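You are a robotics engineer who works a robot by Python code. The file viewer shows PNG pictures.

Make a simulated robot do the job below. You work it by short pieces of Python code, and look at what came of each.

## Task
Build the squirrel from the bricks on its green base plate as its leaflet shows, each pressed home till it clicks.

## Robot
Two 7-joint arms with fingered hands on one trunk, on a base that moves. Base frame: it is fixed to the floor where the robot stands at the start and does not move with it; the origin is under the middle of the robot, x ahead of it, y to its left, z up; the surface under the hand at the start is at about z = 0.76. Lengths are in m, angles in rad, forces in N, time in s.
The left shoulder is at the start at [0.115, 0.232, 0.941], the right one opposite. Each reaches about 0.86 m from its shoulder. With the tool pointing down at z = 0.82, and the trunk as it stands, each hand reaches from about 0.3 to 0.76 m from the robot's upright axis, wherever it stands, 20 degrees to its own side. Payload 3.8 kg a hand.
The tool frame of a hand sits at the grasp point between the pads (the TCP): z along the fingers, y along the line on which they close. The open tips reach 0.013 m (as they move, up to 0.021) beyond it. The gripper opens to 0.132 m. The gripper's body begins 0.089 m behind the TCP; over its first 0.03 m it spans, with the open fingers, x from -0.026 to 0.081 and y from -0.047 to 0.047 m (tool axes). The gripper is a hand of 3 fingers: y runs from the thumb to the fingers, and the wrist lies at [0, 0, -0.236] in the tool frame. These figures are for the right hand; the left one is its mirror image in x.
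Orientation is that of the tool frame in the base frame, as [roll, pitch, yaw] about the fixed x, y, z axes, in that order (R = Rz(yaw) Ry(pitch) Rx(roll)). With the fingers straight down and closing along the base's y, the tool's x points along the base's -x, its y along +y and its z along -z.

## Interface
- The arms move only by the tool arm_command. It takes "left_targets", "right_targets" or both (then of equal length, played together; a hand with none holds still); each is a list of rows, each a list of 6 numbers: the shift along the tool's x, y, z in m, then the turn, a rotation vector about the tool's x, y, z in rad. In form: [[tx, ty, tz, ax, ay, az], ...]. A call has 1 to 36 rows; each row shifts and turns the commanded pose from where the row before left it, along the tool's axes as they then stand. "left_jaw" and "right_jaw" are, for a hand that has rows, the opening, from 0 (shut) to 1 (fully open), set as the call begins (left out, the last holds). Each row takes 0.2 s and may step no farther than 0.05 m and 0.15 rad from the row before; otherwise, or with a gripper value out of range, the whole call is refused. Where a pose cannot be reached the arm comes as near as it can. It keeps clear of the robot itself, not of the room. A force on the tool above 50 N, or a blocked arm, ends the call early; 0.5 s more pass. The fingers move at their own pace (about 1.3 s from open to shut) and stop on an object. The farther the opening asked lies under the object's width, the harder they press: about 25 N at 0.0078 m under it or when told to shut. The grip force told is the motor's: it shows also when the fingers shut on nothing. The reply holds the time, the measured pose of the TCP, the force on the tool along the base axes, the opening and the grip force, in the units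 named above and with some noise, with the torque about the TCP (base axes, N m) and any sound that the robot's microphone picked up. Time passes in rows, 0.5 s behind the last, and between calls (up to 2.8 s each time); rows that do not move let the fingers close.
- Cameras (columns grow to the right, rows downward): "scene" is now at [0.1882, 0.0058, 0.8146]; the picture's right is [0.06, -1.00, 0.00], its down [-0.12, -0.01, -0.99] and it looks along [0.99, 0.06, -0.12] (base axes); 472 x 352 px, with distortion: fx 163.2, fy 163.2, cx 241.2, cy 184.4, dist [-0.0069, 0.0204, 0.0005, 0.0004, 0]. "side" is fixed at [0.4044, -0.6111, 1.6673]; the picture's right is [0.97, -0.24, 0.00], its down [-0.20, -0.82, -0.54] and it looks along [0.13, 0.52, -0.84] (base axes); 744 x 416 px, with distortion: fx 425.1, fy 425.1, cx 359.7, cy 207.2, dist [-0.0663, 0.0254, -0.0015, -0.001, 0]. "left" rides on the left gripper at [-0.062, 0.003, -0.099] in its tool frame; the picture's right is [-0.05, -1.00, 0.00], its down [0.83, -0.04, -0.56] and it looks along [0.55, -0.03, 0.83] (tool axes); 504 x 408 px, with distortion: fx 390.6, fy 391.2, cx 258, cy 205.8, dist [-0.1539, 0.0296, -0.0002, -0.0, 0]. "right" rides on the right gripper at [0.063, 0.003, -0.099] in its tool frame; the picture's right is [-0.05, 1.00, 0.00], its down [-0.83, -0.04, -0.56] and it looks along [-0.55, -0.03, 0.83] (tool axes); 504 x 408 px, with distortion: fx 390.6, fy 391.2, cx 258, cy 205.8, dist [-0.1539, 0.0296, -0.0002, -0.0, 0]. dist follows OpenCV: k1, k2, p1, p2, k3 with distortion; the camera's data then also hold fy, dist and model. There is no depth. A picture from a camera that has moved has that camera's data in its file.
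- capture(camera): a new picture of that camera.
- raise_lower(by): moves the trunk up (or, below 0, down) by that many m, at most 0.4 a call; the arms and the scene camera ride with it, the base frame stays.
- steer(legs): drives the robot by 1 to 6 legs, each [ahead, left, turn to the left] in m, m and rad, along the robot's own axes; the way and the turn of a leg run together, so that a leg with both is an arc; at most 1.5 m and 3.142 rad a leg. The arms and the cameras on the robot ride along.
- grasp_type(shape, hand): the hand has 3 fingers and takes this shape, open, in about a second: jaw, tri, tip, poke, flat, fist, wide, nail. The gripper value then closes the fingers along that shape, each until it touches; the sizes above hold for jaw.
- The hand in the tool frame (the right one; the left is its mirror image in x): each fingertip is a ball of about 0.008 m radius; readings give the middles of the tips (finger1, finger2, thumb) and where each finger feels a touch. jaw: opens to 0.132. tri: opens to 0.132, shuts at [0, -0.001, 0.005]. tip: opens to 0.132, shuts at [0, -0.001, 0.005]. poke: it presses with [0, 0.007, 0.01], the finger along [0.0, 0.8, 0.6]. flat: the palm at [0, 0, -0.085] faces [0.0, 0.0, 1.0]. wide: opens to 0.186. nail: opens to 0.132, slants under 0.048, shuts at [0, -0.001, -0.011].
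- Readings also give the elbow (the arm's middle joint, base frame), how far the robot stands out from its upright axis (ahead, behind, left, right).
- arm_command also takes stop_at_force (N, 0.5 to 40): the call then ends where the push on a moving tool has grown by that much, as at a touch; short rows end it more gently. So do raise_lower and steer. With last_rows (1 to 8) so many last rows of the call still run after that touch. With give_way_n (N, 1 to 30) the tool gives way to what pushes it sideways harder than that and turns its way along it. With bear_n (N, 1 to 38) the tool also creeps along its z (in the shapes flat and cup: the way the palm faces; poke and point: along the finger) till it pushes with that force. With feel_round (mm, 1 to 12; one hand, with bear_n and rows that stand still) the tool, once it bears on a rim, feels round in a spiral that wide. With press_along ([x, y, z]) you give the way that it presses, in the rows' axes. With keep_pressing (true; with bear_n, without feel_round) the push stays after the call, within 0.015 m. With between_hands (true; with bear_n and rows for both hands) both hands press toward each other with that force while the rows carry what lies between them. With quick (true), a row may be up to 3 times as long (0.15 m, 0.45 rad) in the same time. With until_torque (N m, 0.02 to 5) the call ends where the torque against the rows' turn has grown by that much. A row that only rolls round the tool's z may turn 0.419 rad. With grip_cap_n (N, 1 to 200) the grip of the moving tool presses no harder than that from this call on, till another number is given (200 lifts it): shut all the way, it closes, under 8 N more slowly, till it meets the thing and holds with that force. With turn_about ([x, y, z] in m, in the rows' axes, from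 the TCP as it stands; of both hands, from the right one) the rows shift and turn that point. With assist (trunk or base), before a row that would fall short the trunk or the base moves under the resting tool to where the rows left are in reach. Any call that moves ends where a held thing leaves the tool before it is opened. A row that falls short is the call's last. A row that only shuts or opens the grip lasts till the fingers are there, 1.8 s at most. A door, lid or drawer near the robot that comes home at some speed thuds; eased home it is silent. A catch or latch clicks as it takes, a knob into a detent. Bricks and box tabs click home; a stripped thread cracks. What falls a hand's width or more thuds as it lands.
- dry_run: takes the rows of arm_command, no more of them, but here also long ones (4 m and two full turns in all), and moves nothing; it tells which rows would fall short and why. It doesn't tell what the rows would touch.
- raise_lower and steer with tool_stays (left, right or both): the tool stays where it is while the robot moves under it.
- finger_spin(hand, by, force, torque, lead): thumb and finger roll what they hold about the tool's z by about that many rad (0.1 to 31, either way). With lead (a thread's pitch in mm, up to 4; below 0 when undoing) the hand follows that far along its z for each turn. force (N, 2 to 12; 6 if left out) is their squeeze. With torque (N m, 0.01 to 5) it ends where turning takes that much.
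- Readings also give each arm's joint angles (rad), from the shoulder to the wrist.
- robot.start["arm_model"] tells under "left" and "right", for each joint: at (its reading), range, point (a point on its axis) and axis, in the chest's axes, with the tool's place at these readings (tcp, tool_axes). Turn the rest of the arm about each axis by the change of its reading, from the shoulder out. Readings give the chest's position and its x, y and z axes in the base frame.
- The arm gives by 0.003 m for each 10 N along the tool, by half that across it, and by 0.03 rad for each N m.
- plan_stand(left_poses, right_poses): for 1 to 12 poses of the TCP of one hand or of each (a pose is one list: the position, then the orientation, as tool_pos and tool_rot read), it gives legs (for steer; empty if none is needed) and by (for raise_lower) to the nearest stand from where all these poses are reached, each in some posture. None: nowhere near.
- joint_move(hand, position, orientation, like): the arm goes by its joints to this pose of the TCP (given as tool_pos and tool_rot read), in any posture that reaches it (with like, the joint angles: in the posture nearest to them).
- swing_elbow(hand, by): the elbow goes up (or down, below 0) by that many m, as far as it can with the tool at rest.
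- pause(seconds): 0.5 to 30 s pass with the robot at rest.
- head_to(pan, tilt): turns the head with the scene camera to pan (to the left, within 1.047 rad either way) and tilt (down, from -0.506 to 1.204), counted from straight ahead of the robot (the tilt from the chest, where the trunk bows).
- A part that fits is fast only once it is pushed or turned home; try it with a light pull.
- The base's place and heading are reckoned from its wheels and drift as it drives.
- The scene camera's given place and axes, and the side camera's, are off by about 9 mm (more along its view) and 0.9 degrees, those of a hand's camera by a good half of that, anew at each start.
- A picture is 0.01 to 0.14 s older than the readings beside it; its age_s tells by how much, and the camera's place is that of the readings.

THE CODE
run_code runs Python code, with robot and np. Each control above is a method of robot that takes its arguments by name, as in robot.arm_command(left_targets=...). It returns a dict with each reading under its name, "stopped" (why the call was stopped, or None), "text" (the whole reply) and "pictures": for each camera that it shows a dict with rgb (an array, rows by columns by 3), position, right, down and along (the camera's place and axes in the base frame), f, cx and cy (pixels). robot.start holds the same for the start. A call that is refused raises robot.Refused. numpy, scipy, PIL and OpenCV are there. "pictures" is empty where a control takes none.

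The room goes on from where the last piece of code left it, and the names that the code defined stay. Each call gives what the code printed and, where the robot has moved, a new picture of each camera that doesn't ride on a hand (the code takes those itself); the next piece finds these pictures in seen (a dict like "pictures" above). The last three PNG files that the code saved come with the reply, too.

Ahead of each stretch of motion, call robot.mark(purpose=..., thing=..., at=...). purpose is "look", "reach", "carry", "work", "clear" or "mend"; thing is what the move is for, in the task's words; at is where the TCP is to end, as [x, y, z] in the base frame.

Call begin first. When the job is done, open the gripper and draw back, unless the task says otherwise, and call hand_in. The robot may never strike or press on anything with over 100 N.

Request:
begin()

```text
The code runs in /workdir/runs/start0.
time_s: 0.0
left_tool_pos: [0.5001, 0.286, 0.9615]
left_tool_rot: [3.141, 0.0, -3.141]
left_force: [-0.8, 0.2, -0.2]
left_torque: [-0.04, -0.01, 0.02]
left_opening: 0.132
left_gripper_force: 0.2
left_shape: jaw
left_fingertips: [[-0.0121, 0.0741, 0.005], [0.0118, 0.0746, 0.0049], [0.0002, -0.0756, 0.0035]]
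left_joint angles: [2.529, 1.468, -1.251, 1.646, -1.161, 2.011, -0.726]
left_elbow: [0.3041, 0.4654, 1.0615]
right_tool_pos: [0.3533, -0.1194, 1.0216]
right_tool_rot: [3.141, 0.002, -3.141]
right_force: [0.3, 0.3, 0.2]
right_torque: [-0.02, 0.01, -0.01]
right_opening: 0.1319
right_gripper_force: 0.2
right_shape: jaw
right_fingertips: [[0.0119, 0.0741, 0.0044], [-0.0117, 0.0742, 0.0048], [-0.0001, -0.0751, 0.0038]]
right_joint angles: [2.702, 1.141, -1.004, 1.899, 2.353, -2.011, 0.059]
right_elbow: [0.3442, -0.3814, 1.1135]
trunk travel left (down, up): [-0.225, 0.257]
robot x, y, heading: [-0.0051, 0.0022, -0.0]
stands out: [0.587, 0.301, 0.534, 0.452]
chest position: [0.0698, -0.0006, 0.9317]
chest axes: [[0.8015, 0.0, -0.598], [0.0, 1.0, 0.0], [0.598, 0.0, 0.8015]]
head pan, tilt: [0.056, 0.124]
at 0 s; pictures: scene, side
```

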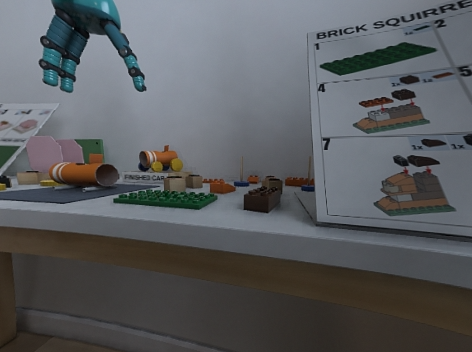

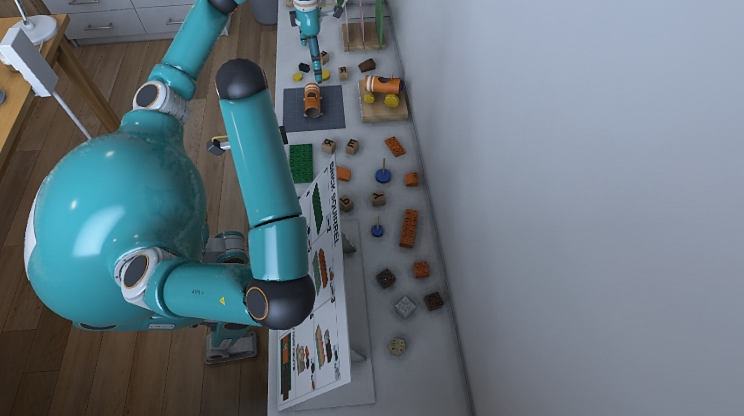

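```python
import numpy as np, cv2, json
from PIL import Image
print(robot.start.keys())
print(robot.start['arm_model'])
def save(p,name,scale=2,crop=None):
    im=Image.fromarray(p['rgb'] if isinstance(p,dict) else p)
    if crop: im=im.crop(crop)
    im=im.resize((int(im.width*scale),int(im.height*scale)),Image.LANCZOS)
    im.save(name)
caps={}
for c in ['scene','side','left','right']:
    r=robot.capture(camera=c)
    print(r.keys())
    caps[c]=r['pictures'][c]
    print({k:v for k,v in caps[c].items() if k!='rgb'})
save(caps['scene'],'scene.png',3)
save(caps['left'],'left.png',2)
save(caps['right'],'right.png',2)
```

```text
dict_keys(['stopped', 'text', 'time_s', 'left_tool_pos', 'left_tool_rot', 'left_force', 'left_torque', 'left_opening', 'left_gripper_force', 'left_shape', 'left_fingertips', 'left_joint angles', 'left_elbow', 'right_tool_pos', 'right_tool_rot', 'right_force', 'right_torque', 'right_opening', 'right_gripper_force', 'right_shape', 'right_fingertips', 'right_joint angles', 'right_elbow', 'trunk travel left (down, up)', 'robot x, y, heading', 'stands out', 'chest position', 'chest axes', 'head pan, tilt', 'pictures', 'arm_model'])
{'left': {'at': [2.52933, 1.468, -1.25123, 1.64497, -1.16012, 2.00992, -0.72623], 'range': [[-1.15192, 2.96706], [-0.40143, 2.56563], [-2.56563, 2.56563], [0.03491, 2.51327], [-2.86234, 2.86234], [-2.00713, 2.00713], [-3.00197, 3.00197]], 'point': [[0.02, 0.1739, 0.0], [0.0317, 0.2319, 0.0354], [0.0535, 0.3078, 0.0914], [0.1116, 0.4664, 0.2439], [0.1405, 0.4237, 0.3293], [0.1865, 0.2868, 0.4711], [0.2194, 0.2868, 0.427]], 'axis': [[0.0, -0.9553, -0.2955], [-0.8183, -0.1699, 0.5491], [-0.2254, -0.784, -0.5784], [0.943, -0.0263, -0.3318], [-0.2275, 0.6766, -0.7003], [0.5992, 0.6642, 0.447], [-0.598, 0.0001, 0.8015]], 'slides':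 [False, False, False, False, False, False, False], 'tcp': [0.3279, 0.2868, 0.2816], 'tool_axes': [[-0.8015, -0.0002, -0.598], [-0.0001, 1.0, -0.0002], [0.598, -0.0001, -0.8015]]}, 'right': {'at': [2.70177, 1.14179, -1.00426, 1.89839, 2.35305, -2.0101, 0.05864], 'range': [[-1.15192, 2.96706], [-0.40143, 2.56563], [-2.56563, 2.56563], [0.03491, 2.51327], [-2.86234, 2.86234], [-2.00713, 2.00713], [-3.00197, 3.00197]], 'point': [[0.02, -0.1739, 0.0], [0.0287, -0.2314, 0.0371], [0.0561, -0.2831, 0.1141], [0.1137, -0.3809, 0.3114], [0.0912, -0.3024, 0.3688], [0.0311, -0.1196, 0.4312], [0.064, -0.1196, 0.3871]], 'axis': [[0.0, -0.9553, 0.2955], [0.9048, -0.1258, -0.4067], [0.2836, -0.5345, 0.7962], [-0.9339, -0.3424, 0.1028], [-0.2974, 0.9036, 0.3083], [0.799, 0.0588, 0.5984], [0.5995, -0.0002, -0.8004]], 'slides': [False, False, False, False, False, False, False], 'tcp': [0.1727, -0.1196, 0.242], 'tool_axes': [[-0.8004, -0.0002, -0.5995], [0.0, 1.0, -0.0003], [0.5995, -0.0002, -0.8004]]}}
dict_keys(['stopped', 'text', 'taken', 'pictures'])
{'position': array([0.1882, 0.0058, 0.8146]), 'right': array([ 0.0555, -0.9985,  0.    ]), 'down': array([-0.1234, -0.0069, -0.9923]), 'along': array([ 0.9908,  0.055 , -0.1236]), 'f': 163.2, 'cx': 241.2, 'cy': 184.4, 'fy': 163.2, 'dist': array([-0.0069,  0.0204,  0.0005,  0.0004,  0.    ]), 'model': 'radial', 'age_s': 0.105}
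dict_keys(['stopped', 'text', 'taken', 'pictures'])
{'position': array([ 0.4044, -0.6111,  1.6673]), 'right': array([ 0.9701, -0.2426,  0.    ]), 'down': array([-0.2049, -0.8193, -0.5355]), 'along': array([ 0.1299,  0.5195, -0.8445]), 'f': 425.1, 'cx': 359.7, 'cy': 207.2, 'fy': 425.1, 'dist': array([-0.0663,  0.0254, -0.0015, -0.001 ,  0.    ]), 'model': 'radial', 'age_s': 0.104}
dict_keys(['stopped', 'text', 'taken', 'pictures'])
{'position': array([0.5632, 0.2898, 1.0619]), 'right': array([ 5.260e-02, -9.986e-01, -3.000e-04]), 'down': array([-0.8309, -0.0439,  0.5547]), 'along': array([-0.5539, -0.0289, -0.832 ]), 'f': 390.6, 'cx': 258.0, 'cy': 205.8, 'fy': 391.2, 'dist': array([-0.1539,  0.0296, -0.0002, -0.    ,  0.    ]), 'model': 'radial', 'age_s': 0.129}
dict_keys(['stopped', 'text', 'taken', 'pictures'])
{'position': array([ 0.2896, -0.1159,  1.1209]), 'right': array([ 5.100e-02,  9.987e-01, -1.000e-04]), 'down': array([ 0.83  , -0.0423,  0.5561]), 'along': array([ 0.5555, -0.0285, -0.8311]), 'f': 390.6, 'cx': 258.0, 'cy': 205.8, 'fy': 391.2, 'dist': array([-0.1539,  0.0296, -0.0002, -0.    ,  0.    ]), 'model': 'radial', 'age_s': 0.108}
at 0 s; pictures: scene.png, left.png, right.png
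```

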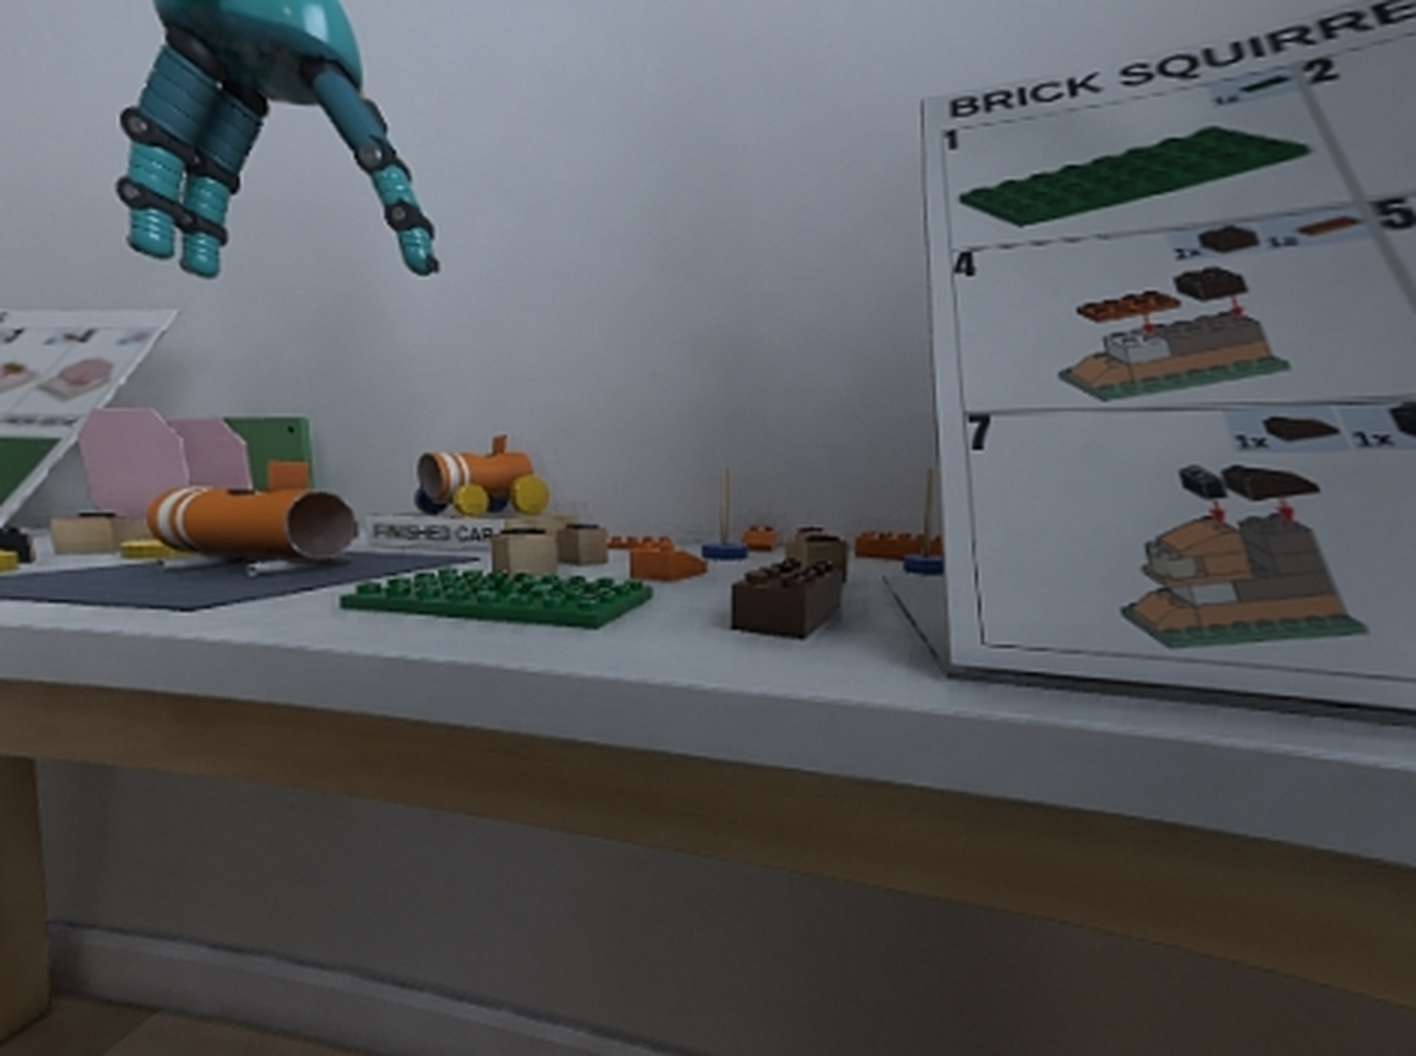

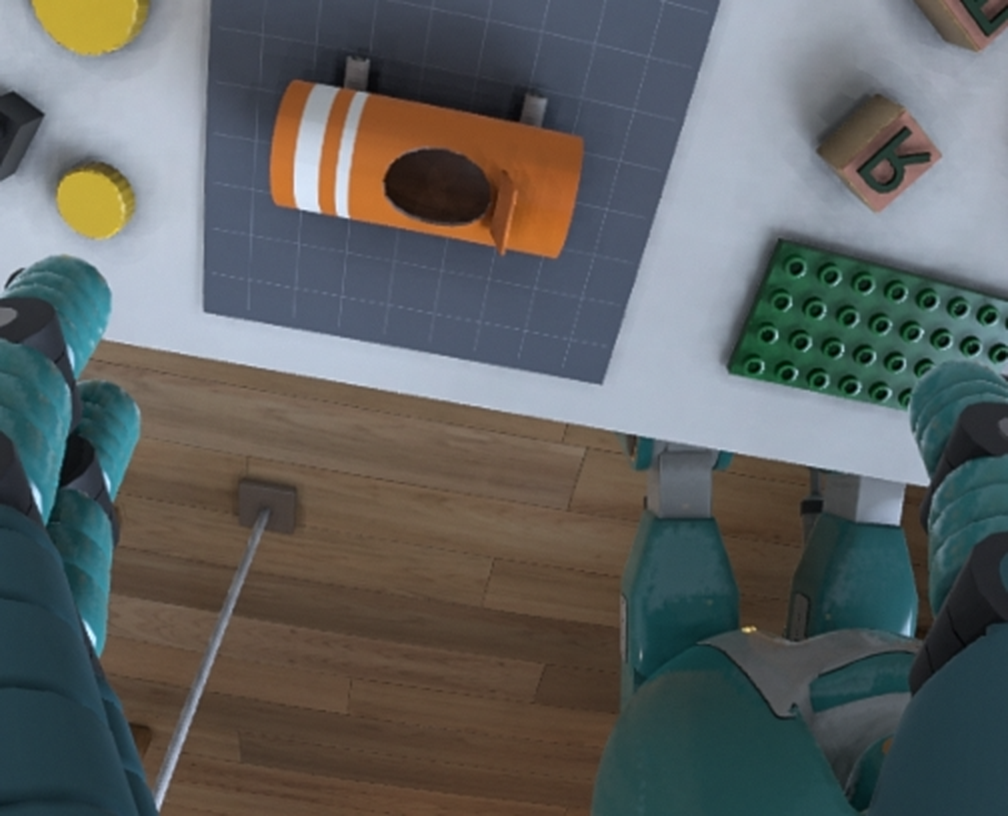

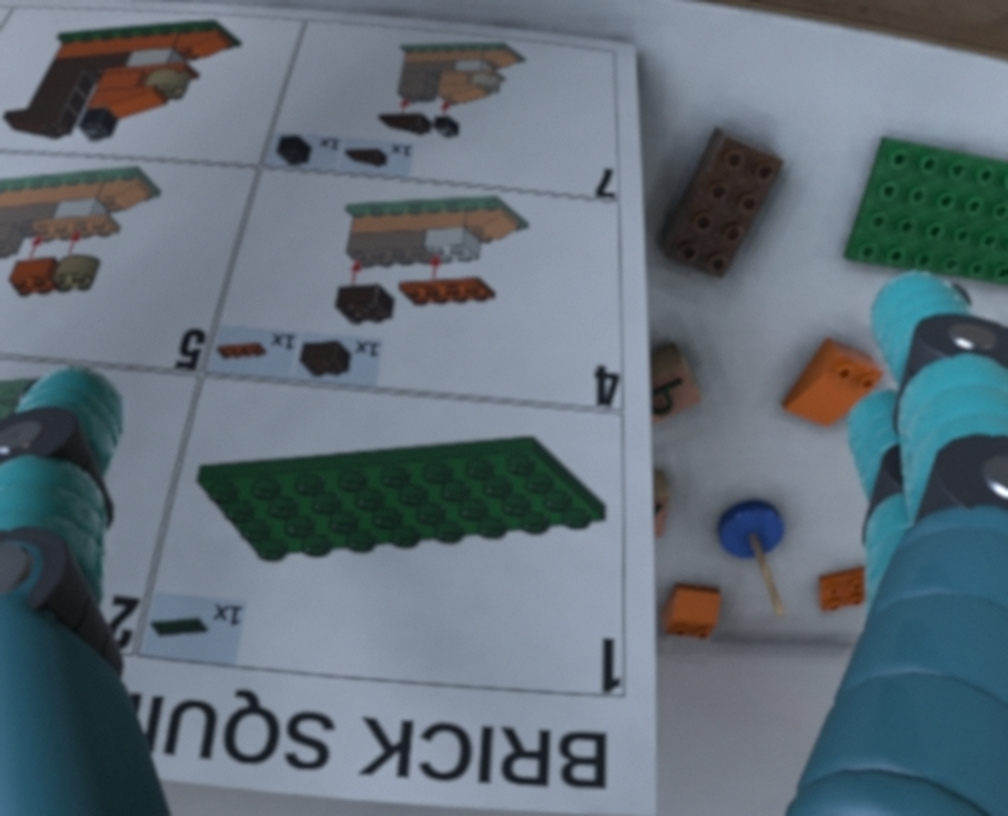

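```python
save(caps['side'],'side_a.png',5,(260,0,480,210))
save(caps['side'],'side_b.png',5,(260,200,480,416))
im=np.ascontiguousarray(caps['right']['rgb'][::-1,::-1])
save(im,'right_r.png',3)
```

```text
at 0 s; pictures: side_a.png, side_b.png, right_r.png
```

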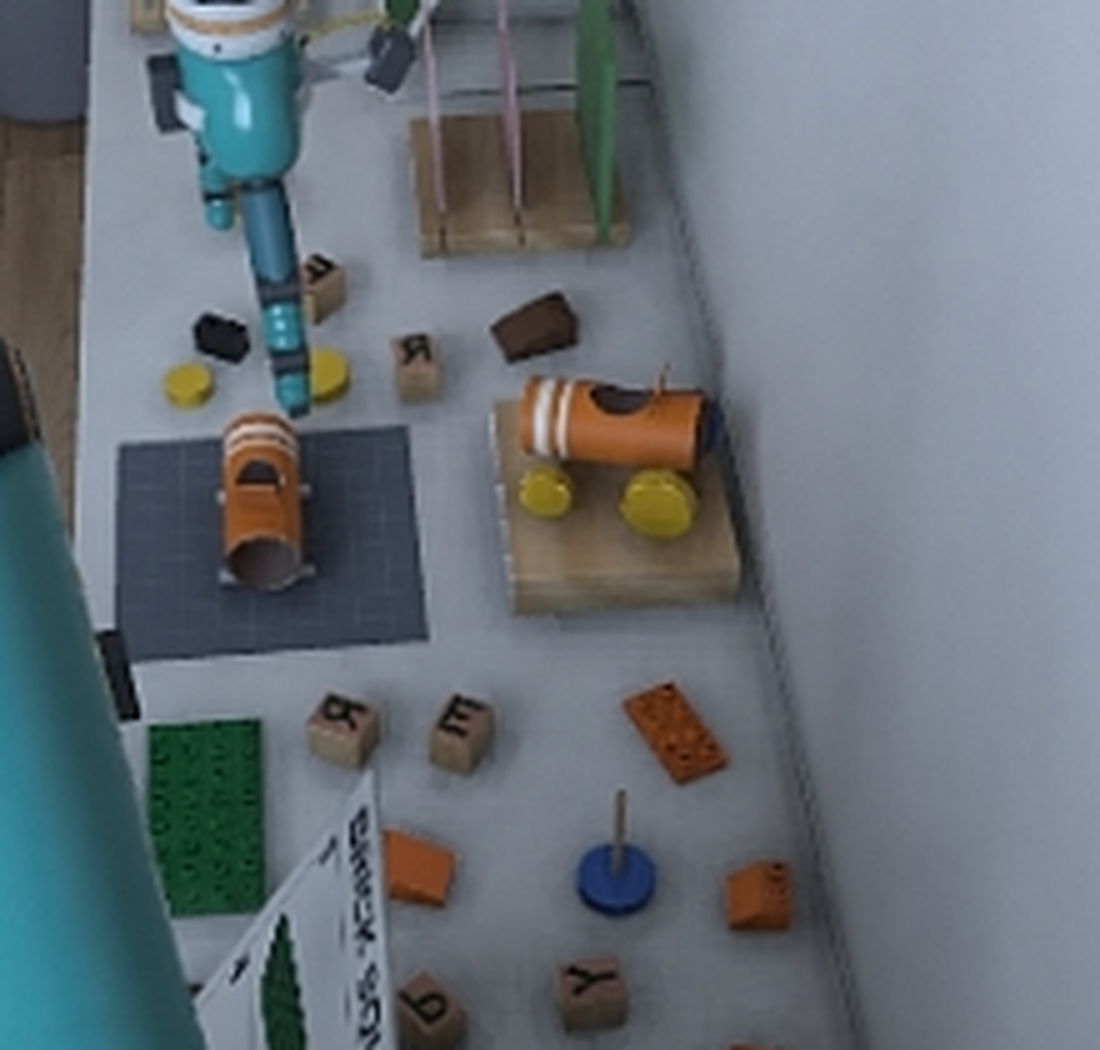

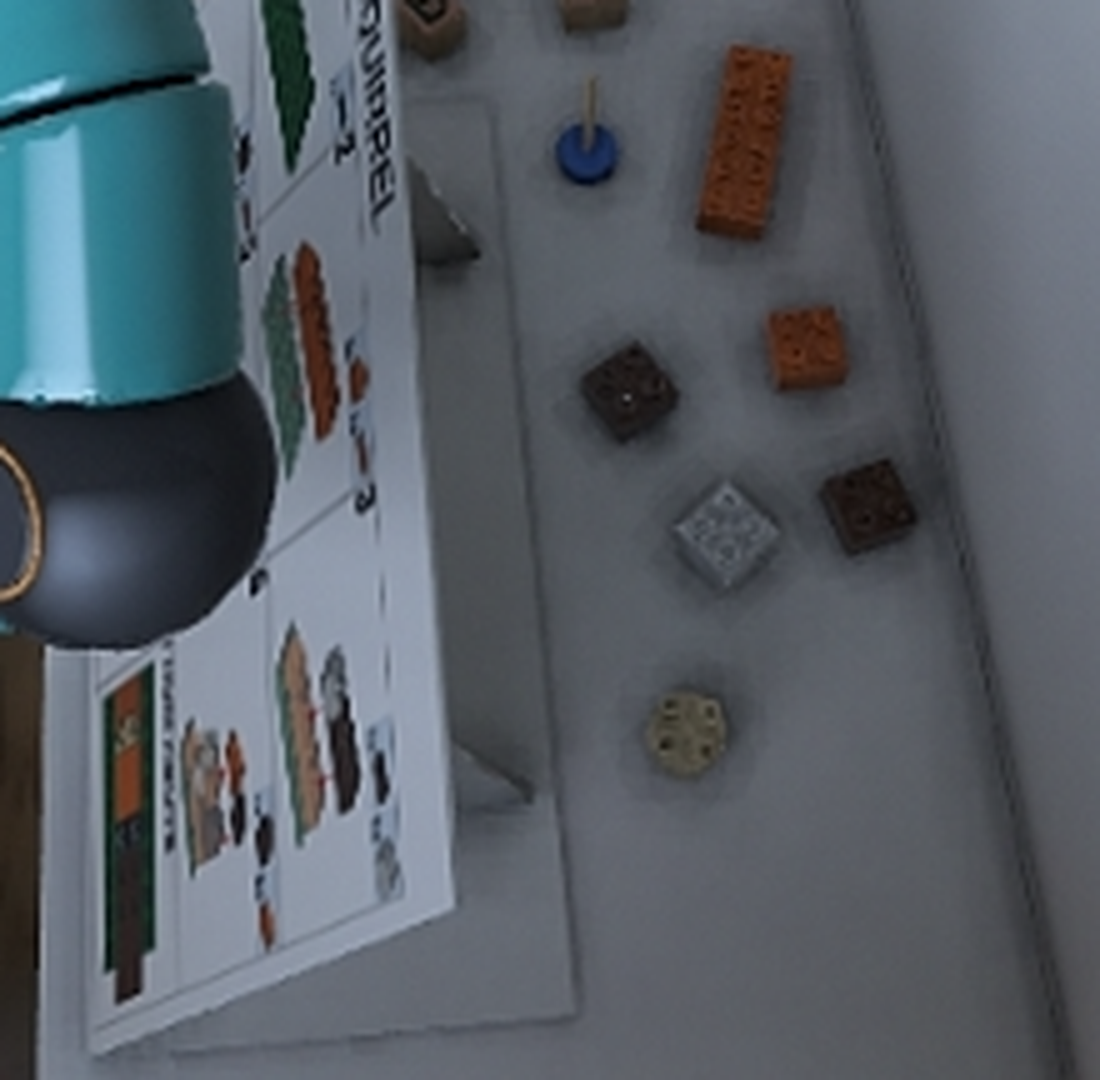

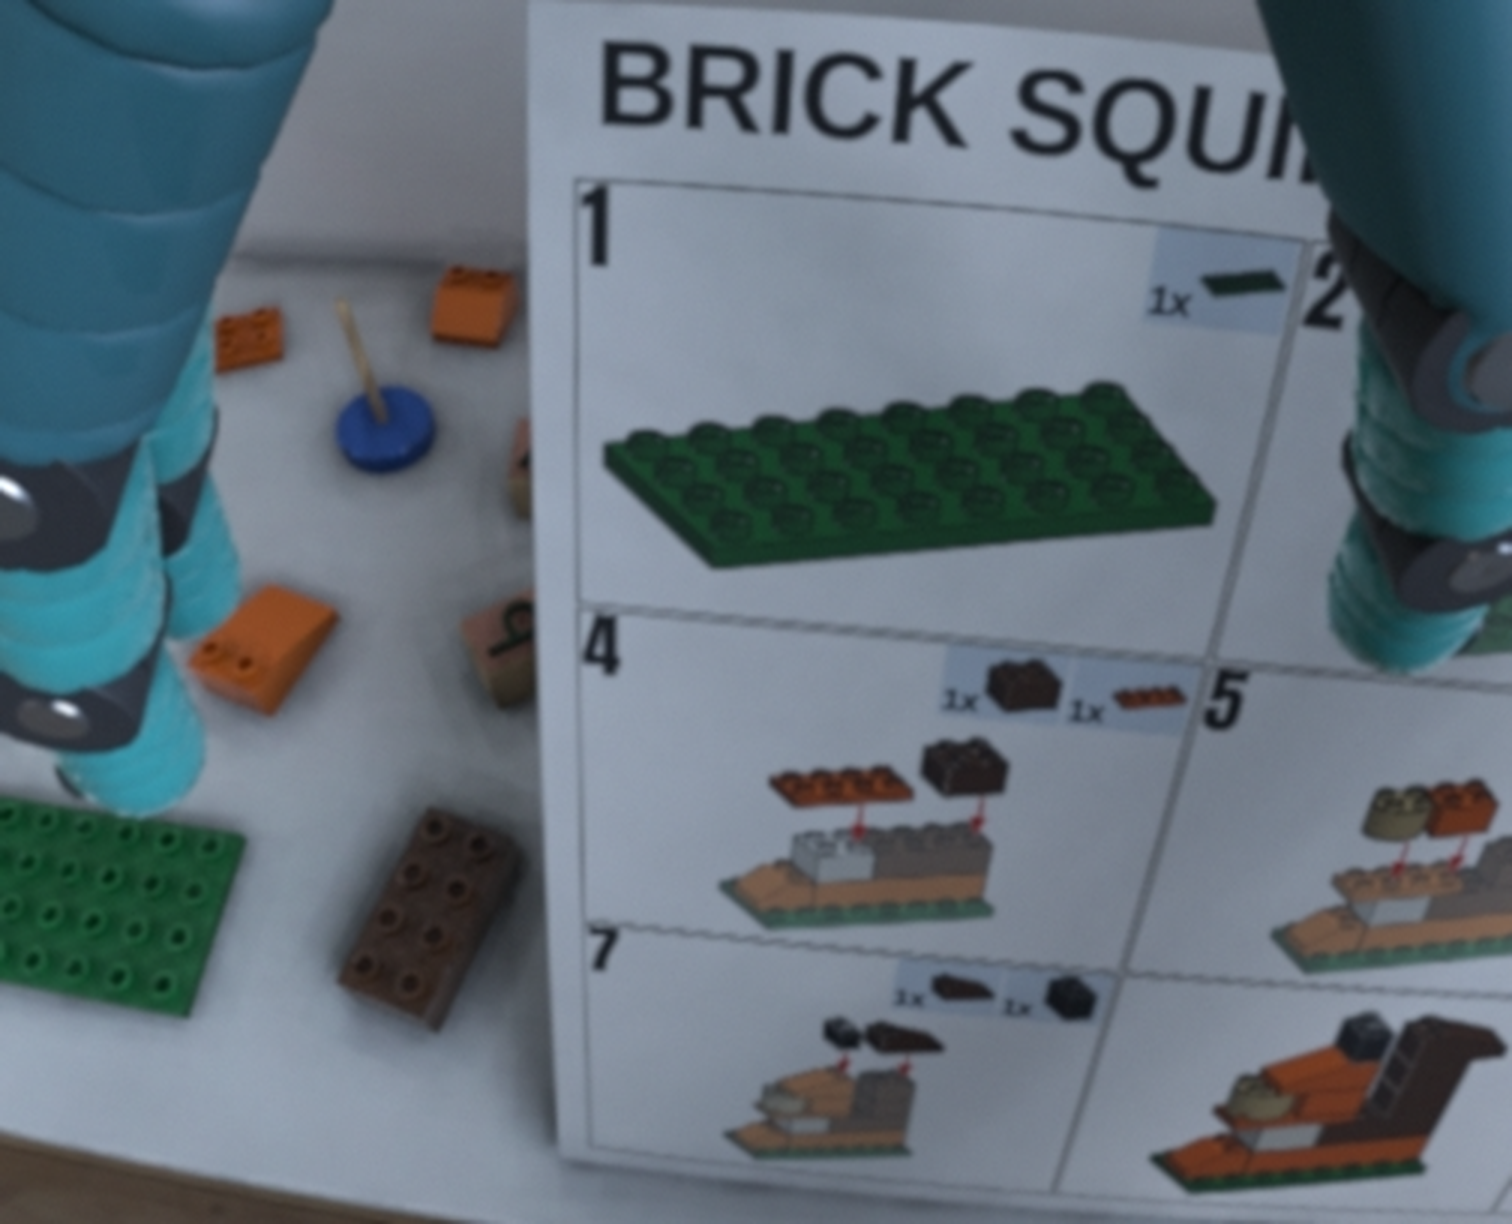

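```python
def ray(p,u,v):
    K=np.array([[p['f'],0,p['cx']],[0,p.get('fy',p['f']),p['cy']],[0,0,1]])
    x=cv2.undistortPointsIter(np.array([[[u,v]]],float),K,np.array(p['dist'],float),None,None,(cv2.TERM_CRITERIA_COUNT|cv2.TERM_CRITERIA_EPS,50,1e-9))[0,0]
    d=x[0]*np.array(p['right'])+x[1]*np.array(p['down'])+np.array(p['along'])
    return d/np.linalg.norm(d)
def onz(p,u,v,z):
    d=ray(p,u,v); o=np.array(p['position']); return o+d*(z-o[2])/d[2]
def proj(p,X):
    X=np.atleast_2d(np.array(X,float))-np.array(p['position'])
    x=X@np.array(p['right']);y=X@np.array(p['down']);z=X@np.array(p['along'])
    x=x/z;y=y/z;k1,k2,p1,p2,k3=p['dist'];r2=x*x+y*y
    g=1+k1*r2+k2*r2*r2+k3*r2**3
    xd=x*g+2*p1*x*y+p2*(r2+2*x*x); yd=y*g+p1*(r2+2*y*y)+2*p2*x*y
    return np.stack([p['f']*xd+p['cx'],p.get('fy',p['f'])*yd+p['cy']],1)
def tri(obs):
    A=np.zeros((3,3));b=np.zeros(3)
    for p,u,v in obs:
        d=ray(p,u,v);M=np.eye(3)-np.outer(d,d);A+=M;b+=M@np.array(p['position'])
    return np.linalg.solve(A,b)
S=caps['side']
for n,(u,v) in dict(plate_a=(260+150/5,722/5),plate_b=(260+260/5,718/5),plate_c=(260+265/5,910/5),
   leaf_bl=(260+95/5,200+1055/5),leafbase_far=(260+578/5,200+1015/5),leafbase_near=(260+495/5,200+100/5),
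   black=(260+220/5,338/5),brownslope=(260+535/5,328/5),oplate=(260+677/5,732/5),oslope3=(260+415/5,868/5),oslope2=(260+760/5,895/5),
   o2x6=(260+745/5,200+140/5),o2x2=(260+808/5,200+348/5),br1=(260+630/5,200+390/5),br2=(260+868/5,200+506/5),gray=(260+727/5,200+535/5),tan=(260+686/5,200+733/5),
   wall1=(260+850/5,200+5/5),wall2=(260+1070/5,200+1070/5),wall3=(260+660/5,100/5),edge1=(260+40/5,200+1000/5),edge2=(260+88/5,100/5)).items():
    print(n,onz(S,u,v,0.765).round(3))
print('leaf top left',tri([(S,260+372/5,772/5),(caps['scene'],922/3,98/3),(caps['right'],503-530/3,407-0/3)]))
robot.mark(purpose='look',thing='leaflet',at=[0.353,-0.119,1.022])
r=robot.head_to(pan=-0.75,tilt=-0.15)
print(r['text'])
p=robot.capture(camera='scene')['pictures']['scene']; caps['scene2']=p
save(p,'scene.png',3)
```

```text
plate_a [0.405 0.191 0.765]
plate_b [0.465 0.179 0.765]
plate_c [0.444 0.049 0.765]
leaf_bl [ 0.276 -0.476  0.765]
leafbase_far [ 0.463 -0.507  0.765]
leafbase_near [ 0.532 -0.092  0.765]
black [0.499 0.5   0.765]
brownslope [0.697 0.46  0.765]
oplate [0.687 0.113 0.765]
oslope3 [0.526 0.057 0.765]
oslope2 [ 0.698 -0.004  0.765]
o2x6 [ 0.645 -0.144  0.765]
o2x2 [ 0.64  -0.256  0.765]
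br1 [ 0.555 -0.256  0.765]
br2 [ 0.642 -0.335  0.765]
gray [ 0.578 -0.332  0.765]
tan [ 0.536 -0.411  0.765]
wall1 [ 0.721 -0.081  0.765]
wall2 [ 0.644 -0.574  0.765]
wall3 [0.845 0.677 0.765]
edge1 [ 0.258 -0.45   0.765]
edge2 [0.452 0.777 0.765]
leaf top left [ 0.48482997 -0.08602039  1.0212646 ]
time_s: 1.4
left_tool_pos: [0.5001, 0.286, 0.9615]
left_tool_rot: [3.141, 0.0, -3.141]
left_force: [-0.1, -0.2, -0.6]
left_torque: [-0.04, 0.02, 0.04]
left_opening: 0.132
left_gripper_force: 0.1
left_shape: jaw
left_fingertips: [[-0.0121, 0.0741, 0.005], [0.0118, 0.0746, 0.0049], [0.0002, -0.0756, 0.0035]]
left_joint angles: [2.529, 1.468, -1.251, 1.646, -1.161, 2.011, -0.726]
left_elbow: [0.3041, 0.4654, 1.0615]
right_tool_pos: [0.3533, -0.1194, 1.0216]
right_tool_rot: [3.141, 0.002, -3.141]
right_force: [0.4, 0.0, -0.3]
right_torque: [0.0, -0.02, -0.03]
right_opening: 0.1319
right_gripper_force: 0.0
right_shape: jaw
right_fingertips: [[0.0119, 0.0741, 0.0044], [-0.0117, 0.0742, 0.0048], [-0.0001, -0.0751, 0.0038]]
right_joint angles: [2.702, 1.141, -1.004, 1.899, 2.353, -2.011, 0.059]
right_elbow: [0.3442, -0.3814, 1.1135]
trunk travel left (down, up): [-0.225, 0.257]
robot x, y, heading: [-0.0051, 0.0022, -0.0]
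stands out: [0.587, 0.301, 0.534, 0.452]
chest position: [0.0698, -0.0006, 0.9317]
chest axes: [[0.8015, 0.0, -0.598], [0.0, 1.0, 0.0], [0.598, 0.0, 0.8015]]
head pan, tilt: [-0.599, 0.4]
cut short: leg 1
at 1 s; pictures: scene, side, scene.png
```

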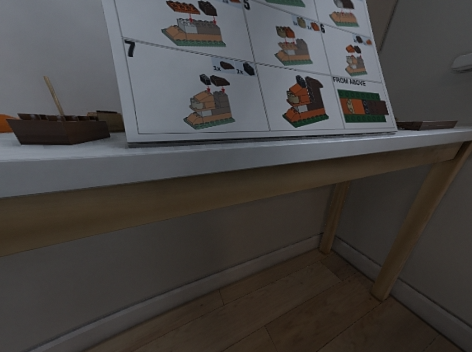

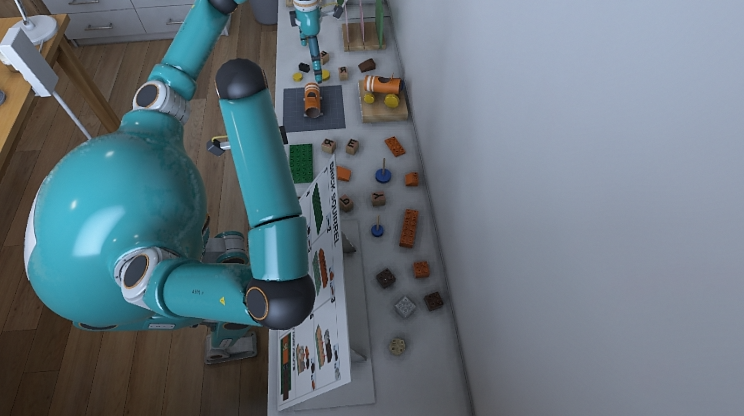

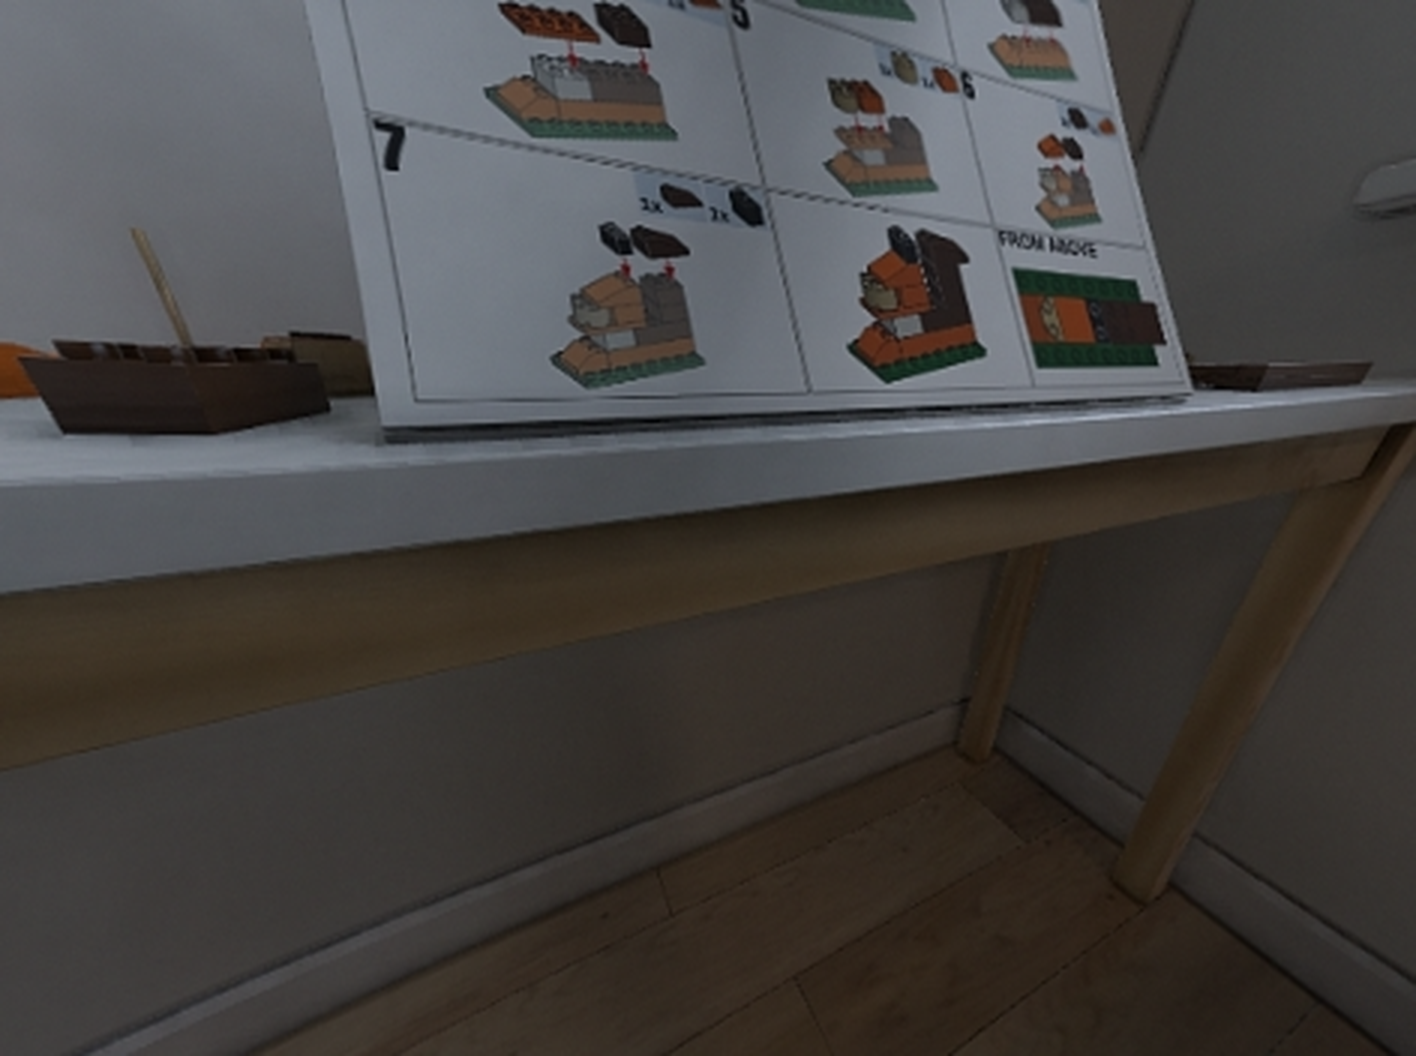

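```python
r=robot.head_to(pan=-0.8,tilt=-0.506)
print(r['head pan, tilt'],r['stopped'])
def avgcap(c,n=8):
    ps=[robot.capture(camera=c)['pictures'][c] for _ in range(n)]
    p=dict(ps[-1]); p['rgb']=np.clip(np.mean([q['rgb'].astype(float) for q in ps],0)+.5,0,255).astype(np.uint8); return p
p=avgcap('scene'); caps['scene3']=p
print({k:v for k,v in p.items() if k!='rgb'})
def gam(a,g=0.7,gain=1.2): return np.clip(255*(a/255.*gain)**g,0,255).astype(np.uint8)
save(gam(p['rgb']),'scene.png',3)
```

```text
[-0.599, 0.4] None
{'position': array([ 0.1695, -0.0589,  0.7855]), 'right': array([-0.5639, -0.8258,  0.    ]), 'down': array([-0.3216,  0.2196, -0.921 ]), 'along': array([ 0.7606, -0.5194, -0.3895]), 'f': 163.2, 'cx': 241.2, 'cy': 184.4, 'fy': 163.2, 'dist': array([-0.0069,  0.0204,  0.0005,  0.0004,  0.    ]), 'model': 'radial', 'age_s': 0.104}
at 2 s; pictures: scene, side, scene.png
```

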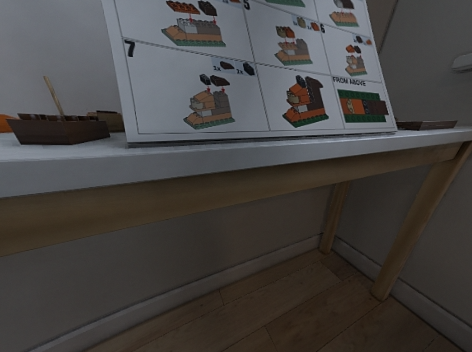

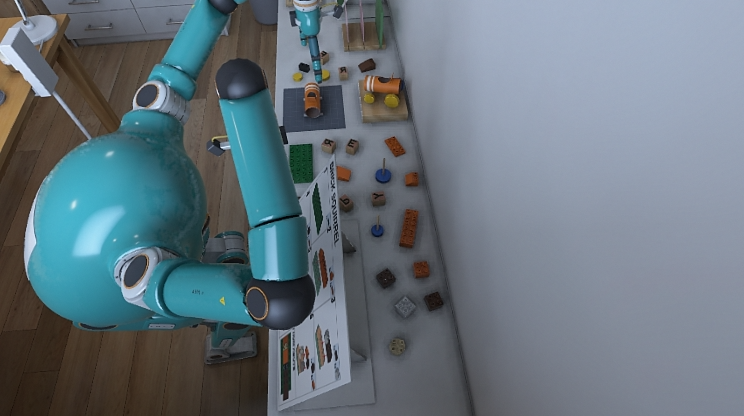

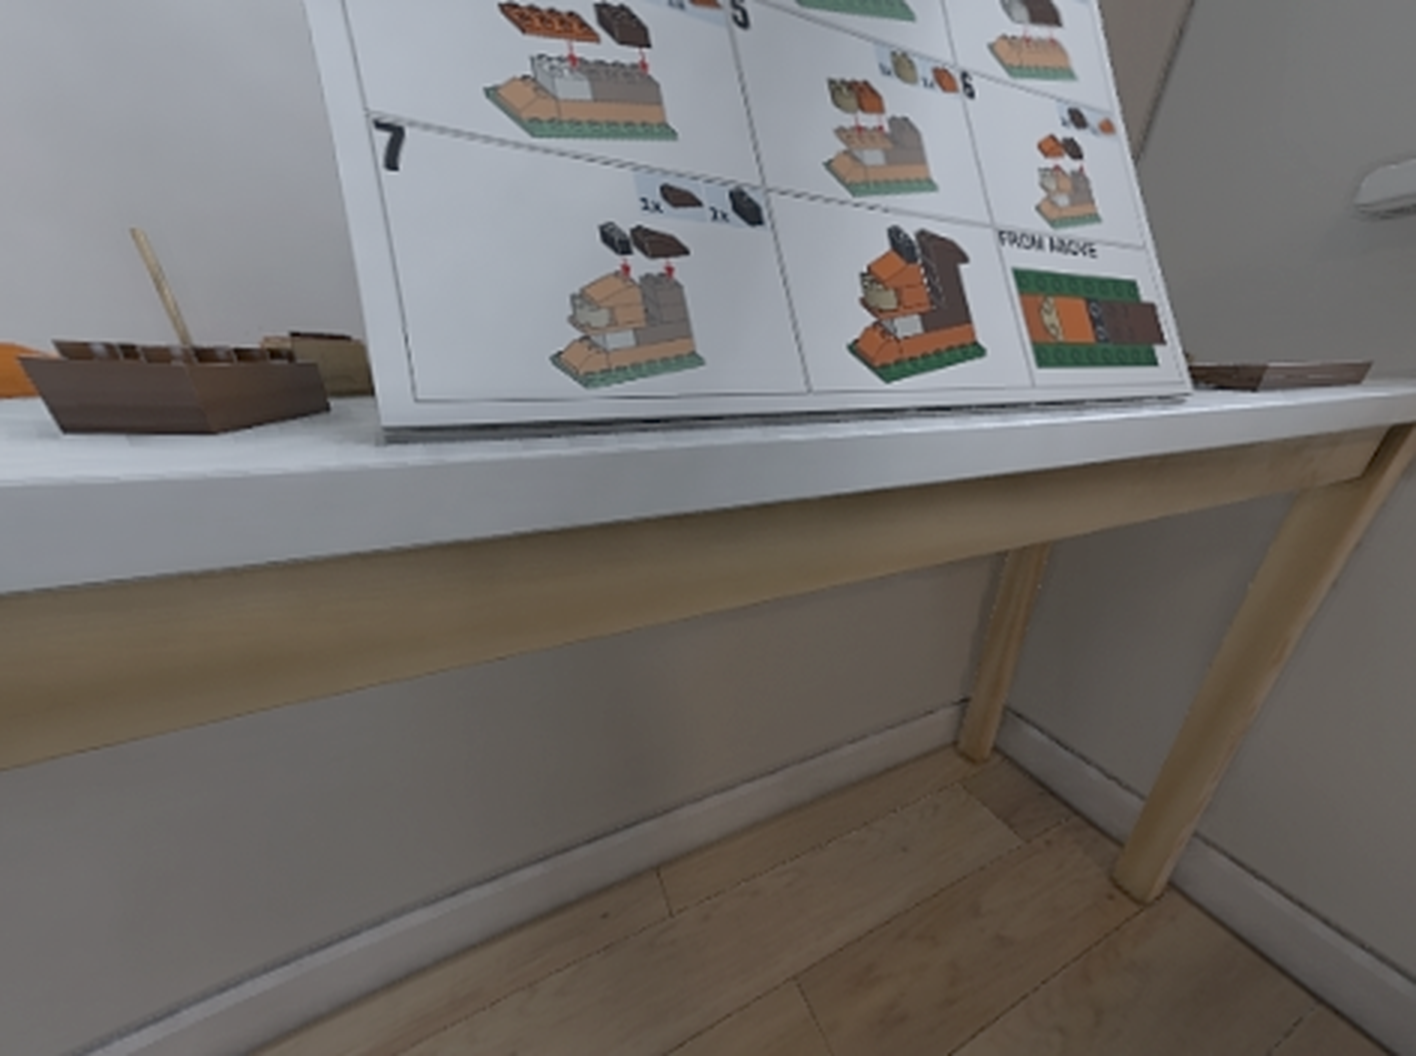

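```python
robot.mark(purpose='look',thing='leaflet and bricks',at=[0.353,-0.119,1.22])
r=robot.raise_lower(by=0.2)
print(r['text'])
for c in ['scene','side','left','right']: caps[c+'4']=avgcap(c,6)
print({k:v for k,v in caps['scene4'].items() if k!='rgb'})
save(gam(caps['scene4']['rgb']),'scene.png',3)
save(gam(caps['left4']['rgb']),'left.png',2)
save(gam(np.ascontiguousarray(caps['right4']['rgb'][::-1,::-1])),'right.png',3)
```

```text
time_s: 5.5
left_tool_pos: [0.5005, 0.2863, 1.1601]
left_tool_rot: [-3.135, -0.006, -3.14]
left_force: [0.5, 0.1, 0.2]
left_torque: [-0.03, 0.07, -0.04]
left_opening: 0.132
left_gripper_force: 0.1
left_shape: jaw
left_fingertips: [[-0.0121, 0.0741, 0.005], [0.0118, 0.0746, 0.0049], [0.0002, -0.0756, 0.0035]]
left_joint angles: [2.142, 1.297, -1.162, 1.445, -1.243, 2.007, -0.84]
left_elbow: [0.2844, 0.4457, 1.2611]
right_tool_pos: [0.3523, -0.1194, 1.2196]
right_tool_rot: [3.141, -0.002, -3.14]
right_force: [-0.1, -0.6, 0.2]
right_torque: [0.0, 0.01, 0.01]
right_opening: 0.1319
right_gripper_force: 0.0
right_shape: jaw
right_fingertips: [[0.0119, 0.0741, 0.0044], [-0.0117, 0.0742, 0.0048], [-0.0001, -0.0751, 0.0038]]
right_joint angles: [2.361, 1.082, -1.014, 1.777, 2.258, -2.009, -0.103]
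right_elbow: [0.301, -0.3795, 1.3141]
trunk travel left (down, up): [-0.425, 0.057]
robot x, y, heading: [-0.005, 0.0022, -0.0]
stands out: [0.588, 0.28, 0.511, 0.448]
chest position: [0.0227, -0.001, 1.1268]
chest axes: [[0.9378, 0.0, -0.3471], [0.0, 1.0, 0.0], [0.3471, 0.0, 0.9378]]
head pan, tilt: [-0.599, 0.4]
{'position': array([ 0.1888, -0.0589,  0.9937]), 'right': array([-5.639e-01, -8.258e-01,  1.000e-04]), 'down': array([-0.3217,  0.2196, -0.921 ]), 'along': array([ 0.7606, -0.5194, -0.3895]), 'f': 163.2, 'cx': 241.2, 'cy': 184.4, 'fy': 163.2, 'dist': array([-0.0069,  0.0204,  0.0005,  0.0004,  0.    ]), 'model': 'radial', 'age_s': 0.111}
at 5 s; pictures: scene, side, scene.png, left.png, right.png
```

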